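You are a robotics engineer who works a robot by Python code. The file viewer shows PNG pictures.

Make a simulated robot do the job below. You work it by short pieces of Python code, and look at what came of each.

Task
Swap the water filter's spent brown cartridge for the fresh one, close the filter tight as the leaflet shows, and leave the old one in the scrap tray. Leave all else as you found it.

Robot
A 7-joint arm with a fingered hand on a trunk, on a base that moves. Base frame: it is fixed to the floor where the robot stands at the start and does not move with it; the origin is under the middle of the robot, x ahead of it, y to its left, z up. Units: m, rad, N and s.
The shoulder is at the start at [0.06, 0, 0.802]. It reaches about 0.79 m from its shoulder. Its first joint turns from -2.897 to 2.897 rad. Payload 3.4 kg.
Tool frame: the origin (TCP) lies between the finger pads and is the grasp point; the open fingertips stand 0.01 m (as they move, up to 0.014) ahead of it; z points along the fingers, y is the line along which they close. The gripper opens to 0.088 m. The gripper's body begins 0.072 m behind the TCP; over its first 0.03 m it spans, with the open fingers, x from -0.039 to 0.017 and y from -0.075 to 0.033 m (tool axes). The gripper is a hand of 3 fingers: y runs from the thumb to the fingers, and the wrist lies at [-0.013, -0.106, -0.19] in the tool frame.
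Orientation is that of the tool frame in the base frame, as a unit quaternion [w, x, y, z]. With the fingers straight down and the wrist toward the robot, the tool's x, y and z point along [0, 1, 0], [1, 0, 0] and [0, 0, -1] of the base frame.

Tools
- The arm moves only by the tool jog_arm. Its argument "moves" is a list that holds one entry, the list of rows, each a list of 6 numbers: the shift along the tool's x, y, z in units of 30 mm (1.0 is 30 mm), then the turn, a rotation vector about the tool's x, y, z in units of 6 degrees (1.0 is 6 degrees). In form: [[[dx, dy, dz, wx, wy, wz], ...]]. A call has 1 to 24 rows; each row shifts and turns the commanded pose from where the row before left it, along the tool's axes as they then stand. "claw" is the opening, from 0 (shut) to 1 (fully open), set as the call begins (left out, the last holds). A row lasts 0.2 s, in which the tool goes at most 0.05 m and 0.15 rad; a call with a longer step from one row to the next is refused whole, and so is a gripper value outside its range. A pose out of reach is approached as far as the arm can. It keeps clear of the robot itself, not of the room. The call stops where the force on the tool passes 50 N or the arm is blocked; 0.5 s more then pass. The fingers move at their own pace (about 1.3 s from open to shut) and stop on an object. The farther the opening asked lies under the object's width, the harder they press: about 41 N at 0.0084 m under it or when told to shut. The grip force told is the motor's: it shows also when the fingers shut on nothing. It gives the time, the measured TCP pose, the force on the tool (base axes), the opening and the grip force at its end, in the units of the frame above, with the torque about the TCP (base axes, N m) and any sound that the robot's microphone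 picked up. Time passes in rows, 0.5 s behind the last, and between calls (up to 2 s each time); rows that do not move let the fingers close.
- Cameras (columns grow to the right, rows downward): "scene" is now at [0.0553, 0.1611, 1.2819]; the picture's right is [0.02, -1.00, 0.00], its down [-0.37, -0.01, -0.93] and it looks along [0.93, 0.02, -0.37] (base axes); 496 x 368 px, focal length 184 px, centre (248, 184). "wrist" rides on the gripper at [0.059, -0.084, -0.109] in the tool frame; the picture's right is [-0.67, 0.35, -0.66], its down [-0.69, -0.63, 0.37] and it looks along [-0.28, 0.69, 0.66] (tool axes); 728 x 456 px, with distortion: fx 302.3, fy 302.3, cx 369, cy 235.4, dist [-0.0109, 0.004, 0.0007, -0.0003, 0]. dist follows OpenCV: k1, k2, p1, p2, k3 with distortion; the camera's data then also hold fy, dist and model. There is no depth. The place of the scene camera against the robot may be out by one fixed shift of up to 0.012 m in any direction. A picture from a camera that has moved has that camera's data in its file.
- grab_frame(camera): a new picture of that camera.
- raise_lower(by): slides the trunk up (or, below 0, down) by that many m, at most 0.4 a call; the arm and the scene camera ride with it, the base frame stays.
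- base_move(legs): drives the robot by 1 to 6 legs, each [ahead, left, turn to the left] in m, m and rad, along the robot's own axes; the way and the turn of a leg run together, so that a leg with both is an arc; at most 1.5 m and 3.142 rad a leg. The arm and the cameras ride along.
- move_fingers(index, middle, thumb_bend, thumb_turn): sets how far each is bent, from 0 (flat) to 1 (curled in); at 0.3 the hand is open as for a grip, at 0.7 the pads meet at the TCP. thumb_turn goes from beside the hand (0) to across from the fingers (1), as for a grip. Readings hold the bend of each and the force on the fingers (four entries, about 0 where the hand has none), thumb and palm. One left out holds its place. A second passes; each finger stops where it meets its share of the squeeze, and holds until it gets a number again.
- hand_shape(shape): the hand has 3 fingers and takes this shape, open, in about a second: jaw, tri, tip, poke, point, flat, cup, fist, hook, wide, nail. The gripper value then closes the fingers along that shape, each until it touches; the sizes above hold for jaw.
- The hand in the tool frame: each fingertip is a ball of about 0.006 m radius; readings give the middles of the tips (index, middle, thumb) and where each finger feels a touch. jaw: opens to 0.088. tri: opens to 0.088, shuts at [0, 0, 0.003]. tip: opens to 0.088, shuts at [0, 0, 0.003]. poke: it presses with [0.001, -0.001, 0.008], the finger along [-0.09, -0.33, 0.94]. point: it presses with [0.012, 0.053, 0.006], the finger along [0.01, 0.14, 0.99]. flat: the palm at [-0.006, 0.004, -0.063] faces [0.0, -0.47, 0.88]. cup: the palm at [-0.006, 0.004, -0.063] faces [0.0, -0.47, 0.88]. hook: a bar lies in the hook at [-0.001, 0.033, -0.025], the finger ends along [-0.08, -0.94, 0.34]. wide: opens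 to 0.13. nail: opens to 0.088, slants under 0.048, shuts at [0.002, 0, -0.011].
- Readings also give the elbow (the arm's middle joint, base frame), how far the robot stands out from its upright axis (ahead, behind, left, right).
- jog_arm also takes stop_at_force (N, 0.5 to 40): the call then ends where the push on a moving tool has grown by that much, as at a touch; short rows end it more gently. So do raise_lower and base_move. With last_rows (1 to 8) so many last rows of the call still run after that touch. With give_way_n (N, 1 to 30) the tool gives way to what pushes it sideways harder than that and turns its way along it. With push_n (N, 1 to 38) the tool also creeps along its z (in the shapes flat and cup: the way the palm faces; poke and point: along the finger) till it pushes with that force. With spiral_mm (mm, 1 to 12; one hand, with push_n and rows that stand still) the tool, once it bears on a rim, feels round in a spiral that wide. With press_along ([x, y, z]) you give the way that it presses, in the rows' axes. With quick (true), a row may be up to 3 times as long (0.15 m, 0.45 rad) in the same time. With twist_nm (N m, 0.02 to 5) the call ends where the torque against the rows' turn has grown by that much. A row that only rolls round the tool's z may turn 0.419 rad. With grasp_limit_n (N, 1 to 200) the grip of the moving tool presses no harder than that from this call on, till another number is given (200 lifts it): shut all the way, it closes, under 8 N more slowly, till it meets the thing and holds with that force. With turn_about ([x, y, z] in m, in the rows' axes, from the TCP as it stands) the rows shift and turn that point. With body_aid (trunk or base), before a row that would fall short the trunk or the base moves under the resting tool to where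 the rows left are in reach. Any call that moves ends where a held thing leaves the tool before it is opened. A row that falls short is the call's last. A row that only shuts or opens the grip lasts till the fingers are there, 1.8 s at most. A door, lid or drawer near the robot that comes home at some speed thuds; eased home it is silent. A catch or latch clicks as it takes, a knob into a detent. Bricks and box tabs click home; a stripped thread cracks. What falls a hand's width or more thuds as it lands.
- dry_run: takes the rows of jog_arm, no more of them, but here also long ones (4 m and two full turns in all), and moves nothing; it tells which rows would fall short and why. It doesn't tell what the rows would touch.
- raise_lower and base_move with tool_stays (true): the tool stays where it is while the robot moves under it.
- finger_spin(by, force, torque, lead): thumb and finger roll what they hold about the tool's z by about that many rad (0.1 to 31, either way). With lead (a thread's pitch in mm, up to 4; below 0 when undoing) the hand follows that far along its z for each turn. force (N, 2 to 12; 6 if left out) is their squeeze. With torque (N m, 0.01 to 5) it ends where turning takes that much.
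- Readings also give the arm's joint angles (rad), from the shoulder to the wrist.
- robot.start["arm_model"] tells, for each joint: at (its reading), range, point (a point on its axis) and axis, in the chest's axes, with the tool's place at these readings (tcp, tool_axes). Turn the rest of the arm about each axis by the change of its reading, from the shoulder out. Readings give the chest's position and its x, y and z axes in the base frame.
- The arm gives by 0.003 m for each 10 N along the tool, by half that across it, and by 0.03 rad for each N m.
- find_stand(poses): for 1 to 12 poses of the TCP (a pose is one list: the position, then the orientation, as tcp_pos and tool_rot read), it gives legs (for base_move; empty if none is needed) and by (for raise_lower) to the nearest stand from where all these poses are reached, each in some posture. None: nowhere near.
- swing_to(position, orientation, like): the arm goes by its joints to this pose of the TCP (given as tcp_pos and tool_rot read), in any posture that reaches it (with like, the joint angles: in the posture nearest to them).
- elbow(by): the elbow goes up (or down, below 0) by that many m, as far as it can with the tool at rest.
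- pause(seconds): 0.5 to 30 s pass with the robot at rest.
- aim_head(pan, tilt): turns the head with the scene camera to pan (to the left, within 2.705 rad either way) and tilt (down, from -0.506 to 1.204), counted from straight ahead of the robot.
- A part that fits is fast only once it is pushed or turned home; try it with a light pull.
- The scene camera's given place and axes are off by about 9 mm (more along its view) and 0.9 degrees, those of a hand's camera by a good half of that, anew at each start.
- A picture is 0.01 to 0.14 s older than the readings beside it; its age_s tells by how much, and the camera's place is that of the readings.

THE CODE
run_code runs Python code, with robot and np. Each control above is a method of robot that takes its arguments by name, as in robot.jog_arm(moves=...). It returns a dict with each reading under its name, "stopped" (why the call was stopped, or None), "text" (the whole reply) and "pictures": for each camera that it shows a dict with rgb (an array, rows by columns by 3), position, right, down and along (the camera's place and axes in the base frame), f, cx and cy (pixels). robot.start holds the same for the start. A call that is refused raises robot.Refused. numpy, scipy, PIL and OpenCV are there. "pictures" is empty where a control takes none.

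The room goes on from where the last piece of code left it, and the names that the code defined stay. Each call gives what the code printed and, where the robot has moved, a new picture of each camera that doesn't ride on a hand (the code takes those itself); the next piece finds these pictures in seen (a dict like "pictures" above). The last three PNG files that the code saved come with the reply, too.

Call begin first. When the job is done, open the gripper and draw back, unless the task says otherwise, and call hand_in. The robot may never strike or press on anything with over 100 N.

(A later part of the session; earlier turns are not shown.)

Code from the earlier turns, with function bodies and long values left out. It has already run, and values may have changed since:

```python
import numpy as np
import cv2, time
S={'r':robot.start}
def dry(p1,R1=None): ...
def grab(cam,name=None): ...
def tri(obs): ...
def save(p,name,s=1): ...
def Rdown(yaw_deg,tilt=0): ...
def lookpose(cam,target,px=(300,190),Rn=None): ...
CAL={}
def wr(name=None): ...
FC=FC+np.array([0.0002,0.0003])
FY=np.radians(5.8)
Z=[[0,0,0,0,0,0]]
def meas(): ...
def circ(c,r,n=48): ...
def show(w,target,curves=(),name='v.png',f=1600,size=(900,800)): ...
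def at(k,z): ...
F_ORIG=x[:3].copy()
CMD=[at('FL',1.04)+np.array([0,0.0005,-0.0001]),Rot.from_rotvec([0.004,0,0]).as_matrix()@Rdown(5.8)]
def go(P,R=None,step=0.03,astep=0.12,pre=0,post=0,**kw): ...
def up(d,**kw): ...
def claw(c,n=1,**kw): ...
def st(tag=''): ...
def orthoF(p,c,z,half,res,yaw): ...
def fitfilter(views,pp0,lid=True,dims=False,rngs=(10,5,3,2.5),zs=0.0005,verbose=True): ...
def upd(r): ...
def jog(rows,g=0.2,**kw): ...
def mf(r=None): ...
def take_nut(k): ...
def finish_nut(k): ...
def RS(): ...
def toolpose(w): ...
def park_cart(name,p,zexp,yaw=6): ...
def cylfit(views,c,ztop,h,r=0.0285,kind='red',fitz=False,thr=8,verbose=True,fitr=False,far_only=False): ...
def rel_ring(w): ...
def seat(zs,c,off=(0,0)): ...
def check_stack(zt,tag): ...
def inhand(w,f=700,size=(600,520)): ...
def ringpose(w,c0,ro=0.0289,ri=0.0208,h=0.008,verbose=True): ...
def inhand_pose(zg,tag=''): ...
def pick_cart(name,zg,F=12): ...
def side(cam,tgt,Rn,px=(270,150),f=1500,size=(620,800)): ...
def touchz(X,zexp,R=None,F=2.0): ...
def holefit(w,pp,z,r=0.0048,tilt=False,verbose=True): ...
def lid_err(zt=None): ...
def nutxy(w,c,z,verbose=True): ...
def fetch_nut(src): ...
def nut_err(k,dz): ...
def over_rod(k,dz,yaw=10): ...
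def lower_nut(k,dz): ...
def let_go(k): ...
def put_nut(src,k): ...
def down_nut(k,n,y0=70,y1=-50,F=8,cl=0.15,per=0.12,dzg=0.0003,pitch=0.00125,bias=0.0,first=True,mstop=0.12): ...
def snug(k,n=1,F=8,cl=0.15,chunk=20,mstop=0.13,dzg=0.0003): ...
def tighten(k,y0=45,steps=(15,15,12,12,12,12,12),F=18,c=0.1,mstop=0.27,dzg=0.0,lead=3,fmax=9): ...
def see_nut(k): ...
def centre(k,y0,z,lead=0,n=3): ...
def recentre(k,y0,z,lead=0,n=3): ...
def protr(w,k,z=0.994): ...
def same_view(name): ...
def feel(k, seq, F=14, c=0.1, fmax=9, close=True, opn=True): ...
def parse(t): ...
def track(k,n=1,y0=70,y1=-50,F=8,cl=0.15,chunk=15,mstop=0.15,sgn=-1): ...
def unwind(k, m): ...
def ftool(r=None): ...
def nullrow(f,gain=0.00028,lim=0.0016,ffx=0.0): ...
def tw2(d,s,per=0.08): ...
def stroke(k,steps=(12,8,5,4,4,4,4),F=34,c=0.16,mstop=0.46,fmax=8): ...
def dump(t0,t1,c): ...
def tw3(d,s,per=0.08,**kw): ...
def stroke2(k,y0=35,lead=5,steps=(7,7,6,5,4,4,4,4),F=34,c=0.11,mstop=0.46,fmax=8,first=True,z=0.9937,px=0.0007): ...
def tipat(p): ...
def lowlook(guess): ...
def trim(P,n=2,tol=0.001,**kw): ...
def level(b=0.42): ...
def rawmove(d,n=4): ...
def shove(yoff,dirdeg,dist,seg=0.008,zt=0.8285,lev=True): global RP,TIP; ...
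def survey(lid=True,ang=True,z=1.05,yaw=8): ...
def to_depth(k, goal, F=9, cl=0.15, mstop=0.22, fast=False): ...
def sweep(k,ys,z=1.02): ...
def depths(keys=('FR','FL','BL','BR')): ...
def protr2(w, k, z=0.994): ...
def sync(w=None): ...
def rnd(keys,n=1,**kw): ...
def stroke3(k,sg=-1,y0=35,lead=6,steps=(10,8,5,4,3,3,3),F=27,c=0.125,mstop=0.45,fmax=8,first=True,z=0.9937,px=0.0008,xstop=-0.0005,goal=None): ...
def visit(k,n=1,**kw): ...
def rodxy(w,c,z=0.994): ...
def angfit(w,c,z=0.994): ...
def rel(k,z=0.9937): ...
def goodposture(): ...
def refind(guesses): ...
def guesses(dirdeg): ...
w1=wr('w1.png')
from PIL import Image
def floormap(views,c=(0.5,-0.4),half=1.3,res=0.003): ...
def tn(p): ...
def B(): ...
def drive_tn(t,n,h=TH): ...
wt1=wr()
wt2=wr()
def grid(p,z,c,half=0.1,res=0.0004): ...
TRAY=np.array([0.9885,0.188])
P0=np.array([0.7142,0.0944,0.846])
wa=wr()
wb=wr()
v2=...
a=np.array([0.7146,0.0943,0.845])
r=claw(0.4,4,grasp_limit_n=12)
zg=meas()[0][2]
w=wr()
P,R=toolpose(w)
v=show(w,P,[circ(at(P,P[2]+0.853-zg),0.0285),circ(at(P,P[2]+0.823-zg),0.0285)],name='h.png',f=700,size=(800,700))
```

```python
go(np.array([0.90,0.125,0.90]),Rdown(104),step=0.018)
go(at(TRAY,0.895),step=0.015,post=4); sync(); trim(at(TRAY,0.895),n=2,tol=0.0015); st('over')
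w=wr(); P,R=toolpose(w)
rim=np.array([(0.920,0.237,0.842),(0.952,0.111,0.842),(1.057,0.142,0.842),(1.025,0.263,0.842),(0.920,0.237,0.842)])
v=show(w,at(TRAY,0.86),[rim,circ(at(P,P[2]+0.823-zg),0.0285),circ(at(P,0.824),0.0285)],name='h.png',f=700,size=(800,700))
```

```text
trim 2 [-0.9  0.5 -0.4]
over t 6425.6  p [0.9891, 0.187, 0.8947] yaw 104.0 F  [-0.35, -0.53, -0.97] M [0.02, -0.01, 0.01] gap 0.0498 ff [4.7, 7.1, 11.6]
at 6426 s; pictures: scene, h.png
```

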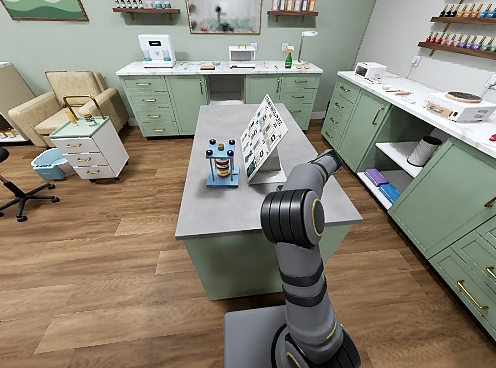

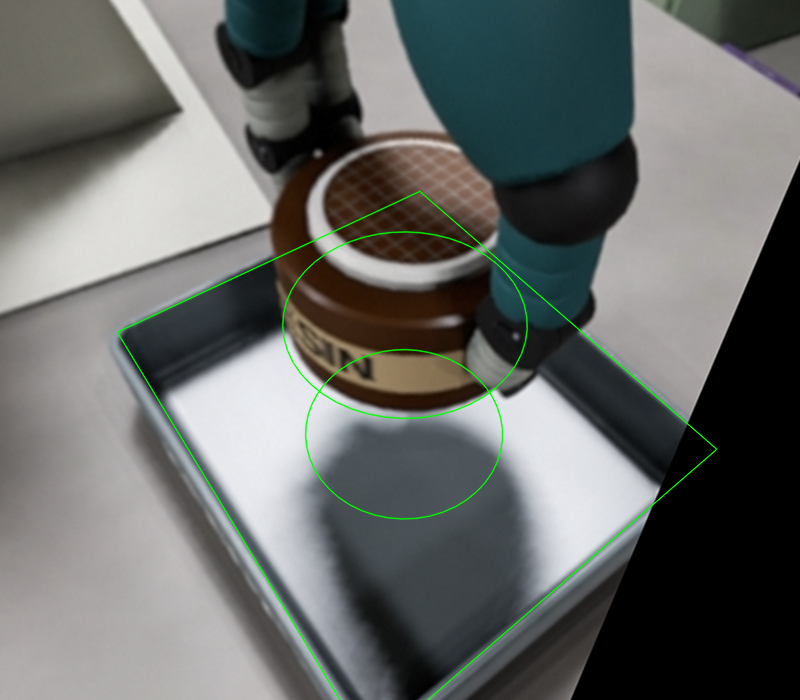

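```python
r=go(at(CMD[0],0.860),step=0.006,post=2,stop_at_force=3); st('near'); print(r['stopped'])
if not r['stopped']:
    r=go(at(CMD[0],0.840),step=0.0015,stop_at_force=2.5); jog(Z*3,g=0); st('down'); print(r['stopped'])
w=wr(); P,R=toolpose(w)
v=show(w,at(TRAY,0.84),[rim],name='h.png',f=700,size=(800,700))
```

```text
near t 6427.6  p [0.9894, 0.1874, 0.8603] yaw 104.0 F  [0.44, 0.05, -1.08] M [0.01, 0.0, 0.01] gap 0.0498 ff [4.8, 7.1, 11.7]
None
  STOP stopped in row 11: the force on the tool changed by as much as was asked; the commanded pose now lies on the row's line, as far along as the tool got [0.9886, 0.1871, 0.8495] [0.3, -0.6, -0.2]
down t 6430.9  p [0.9885, 0.1872, 0.8495] yaw 104.0 F  [0.58, -0.22, -1.01] M [0.01, -0.02, 0.0] gap 0.0498 ff [4.6, 7.2, 11.8]
stopped in row 11: the force on the tool changed by as much as was asked; the commanded pose now lies on the row's line, as far along as the tool got
at 6431 s; pictures: scene, h.png
```

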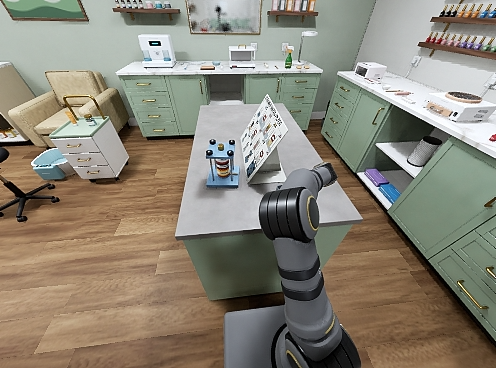

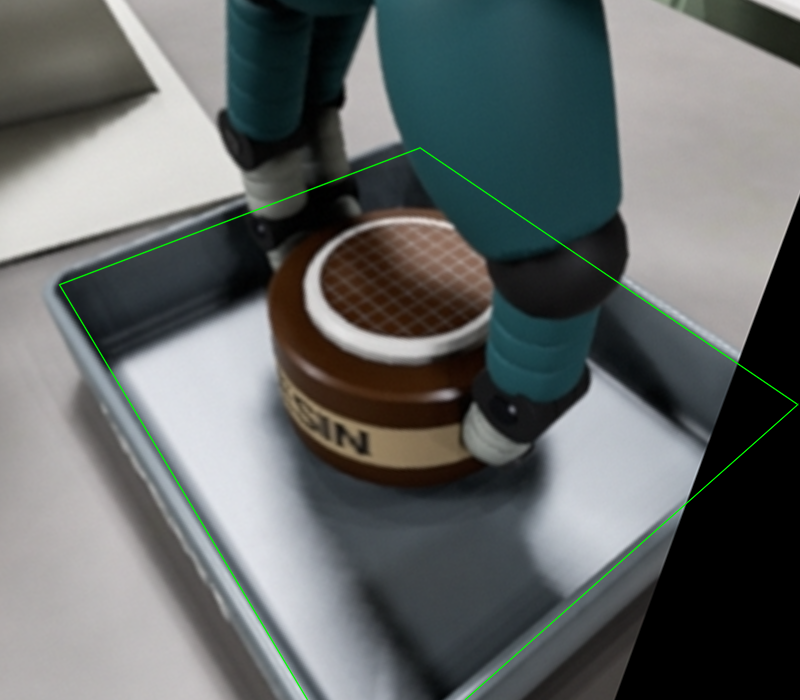

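```python
go(at(CMD[0],CMD[0][2]-0.0008),step=0.001,post=3); st('settle')
claw(0.78,4); st('open')
up(0.03,step=0.008,post=1,stop_at_force=4); up(0.06,step=0.02,post=3); st('up')
w=wr()
v=show(w,at(TRAY,0.84),[rim],name=None,f=900,size=(700,600))
go(np.array([0.93,0.05,1.02]),Rdown(100),post=4); w2=wr()
v2=show(w2,at(TRAY,0.84),[rim],name=None,f=1100,size=(700,600))
save(np.hstack([v['ov'],v2['ov']]),'h.png')
```

```text
settle t 6431.8  p [0.9882, 0.1871, 0.849] yaw 104.0 F  [0.31, 0.22, 1.8] M [-0.06, 0.02, -0.02] gap 0.0498 ff [4.6, 7.4, 11.5]
open t 6433.6  p [0.9894, 0.1862, 0.848] yaw 104.0 F  [0.06, 0.04, 0.63] M [0.04, -0.02, 0.01] gap 0.0686 ff [0.1, 0.1, 0.1]
up t 6436.6  p [0.9893, 0.186, 0.9386] yaw 103.9 F  [-0.18, -0.27, 0.09] M [0.01, 0.02, 0.02] gap 0.0686 ff [0.0, 0.0, 0.1]
at 6439 s; pictures: scene, h.png
```

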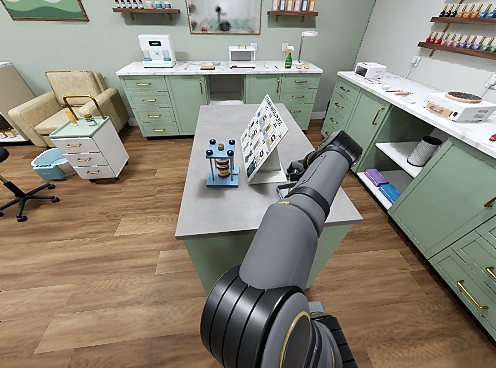

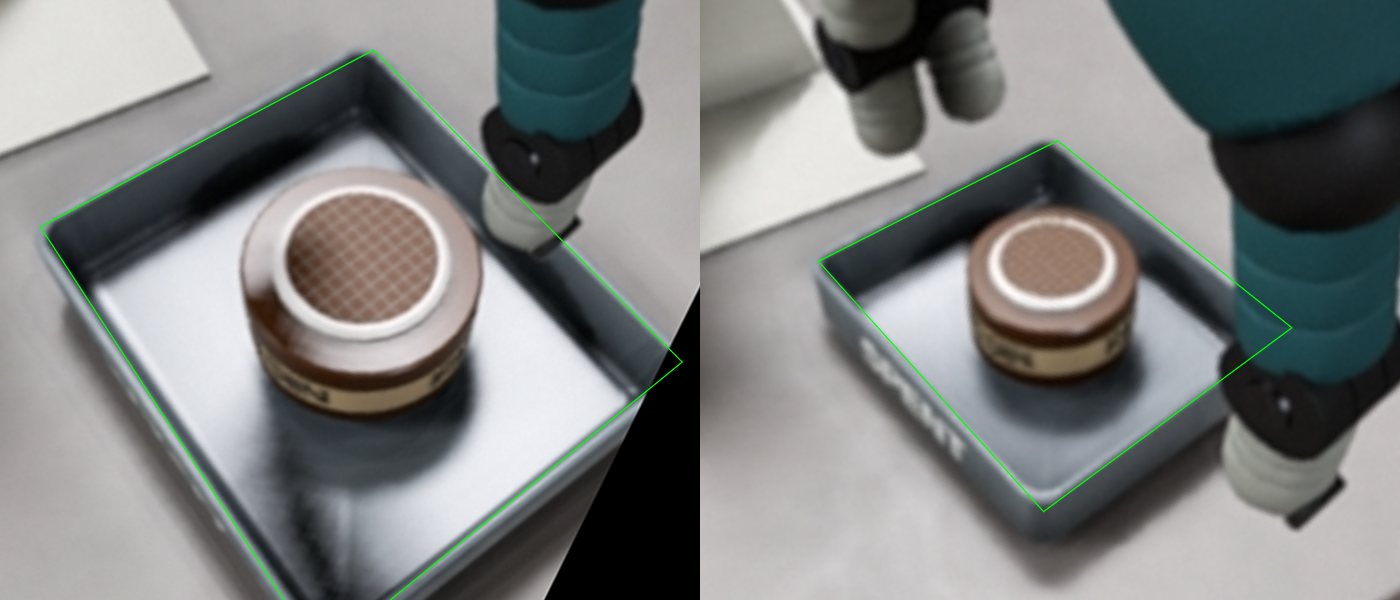

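```python
claw(1.0,2)
Pl,Rl=lookpose(np.array([0.70,0.03,1.02]),np.array([0.676,0.313,0.93]),px=(230,150),Rn=Rdown(105))
print(Pl,Rl.round(2)); dry(Pl,Rl)
```

```text
[0.77758174 0.15238114 0.9872589 ] [[-0.99  0.02  0.13]
 [ 0.09  0.84  0.54]
 [-0.1   0.54 -0.83]]
every row is in reach
fingertips at the last pose, as now bent (base frame): [[0.773, 0.196, 1.013], [0.787, 0.195, 1.013], [0.777, 0.111, 0.959]]
at 6440 s; pictures: scene
```

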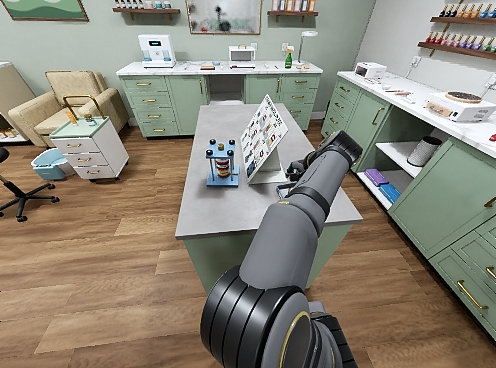

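```python
go(Pl+np.array([0,-0.01,0]),Rl,step=0.02,astep=0.08,post=4,stop_at_force=5); st()
w=wr()
v=show(w,np.array([0.676,0.313,0.915]),name='h.png',f=1000,size=(900,900))
xx=fitfilter([w],np.r_[FC,FY]) if False else None
```

```text
t 6448.6  p [0.7786, 0.1438, 0.9891] yaw 88.7 F  [0.12, 0.08, 0.04] M [-0.03, 0.02, 0.01] gap 0.0865 ff [0.0, 0.0, 0.0]
at 6449 s; pictures: scene, h.png
```

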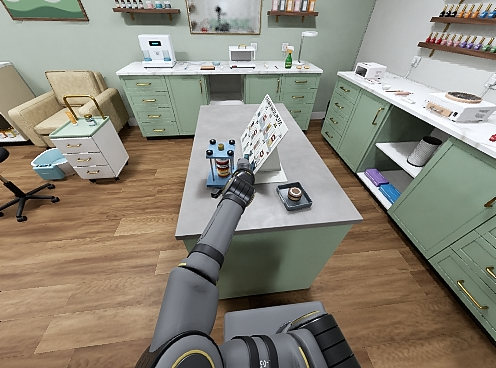

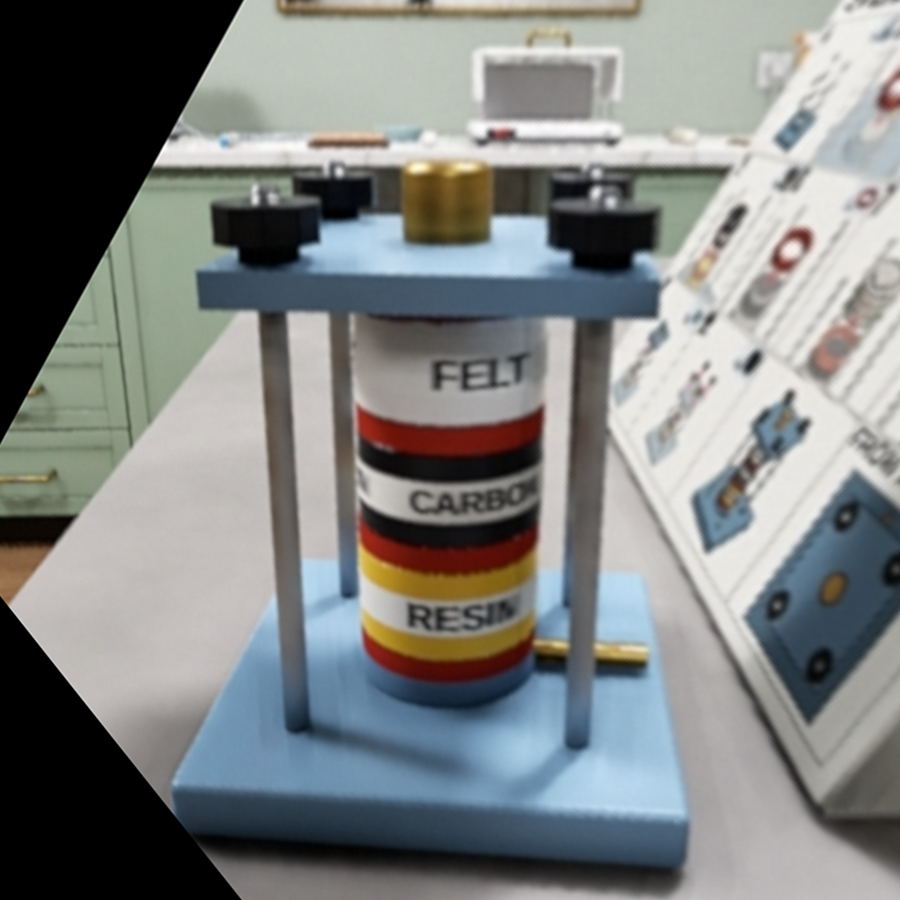

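```python
xx=fitfilter([w],[*FC,FY],lid=True,rngs=(8,5,3,2.5),verbose=False); print(xx[:2],np.degrees(xx[2]),S['inl'],'off mm',np.linalg.norm(xx[:2]-F_ORIG[:2])*1000,'deg',np.degrees(xx[2]-F_ORIG[2]))
go(np.array([0.82,0.04,1.03]),step=0.025)
go(np.array([0.98,-0.02,1.10]),Rdown(97),step=0.03,astep=0.1,post=3); st()
e=CAL['t1']
save(np.hstack([grid(p,0.822,(0.85,0.25),half=0.25,res=0.0007) for p in (e,w1,wt1)]),'m.png')
upd(robot.aim_head(pan=0.0,tilt=0.7)); s=grab('scene')
a=Image.fromarray(s['rgb']).crop((170,80,370,260)).resize((1000,900),Image.BICUBIC); a.save('sc.png')
print(S['r']['stops so far'])
```

```text
[0.67508938 0.31362278] -0.36169618220721006 103 off mm 17.38976395968506 deg -7.280774109611115
 t 6452.8  p [0.9797, -0.0205, 1.0978] yaw 96.9 F  [0.57, -0.51, 0.04] M [0.04, -0.02, 0.02] gap 0.0865 ff [0.0, 0.0, 0.0]
1, the hardest at 50 N
at 6454 s; pictures: scene, sc.png
```

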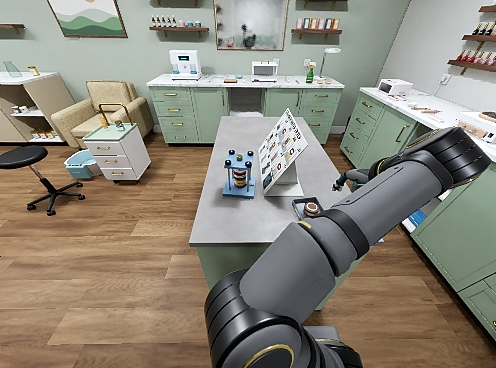

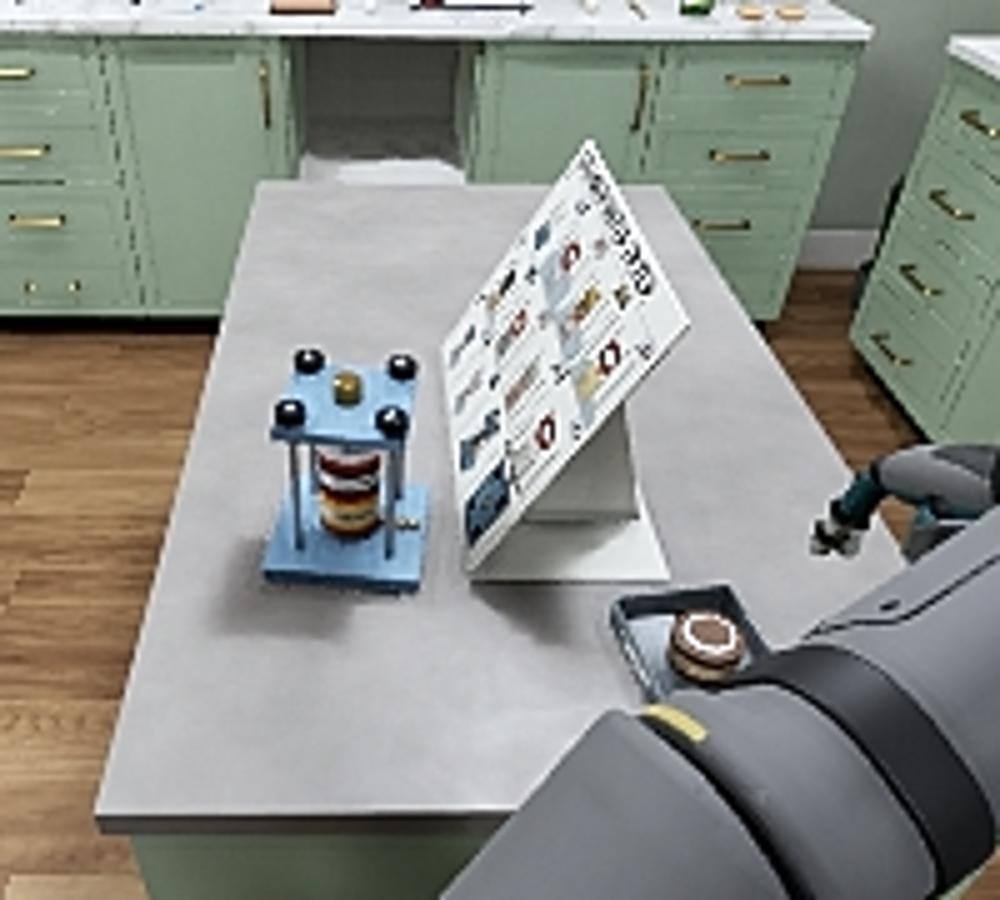

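```python
save(np.hstack([grid(p,0.822,(0.85,0.25),half=0.25,res=0.0008) for p in (CAL['t1'],w1,w2)]),'cmp.png')
```

```text
at 6454 s; pictures: cmp.png
```

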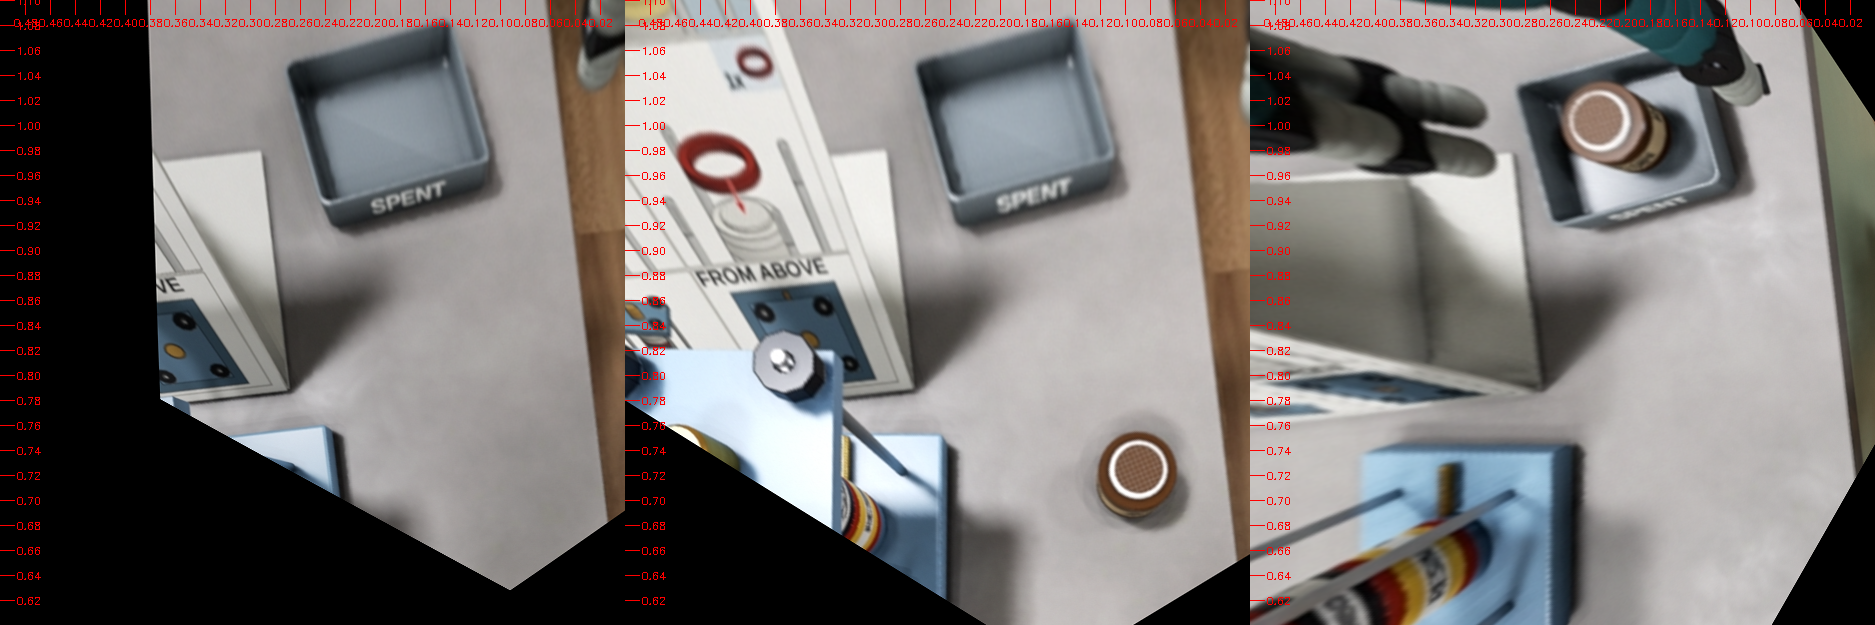

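Request:
hand_in()

```text
Handed in.
```

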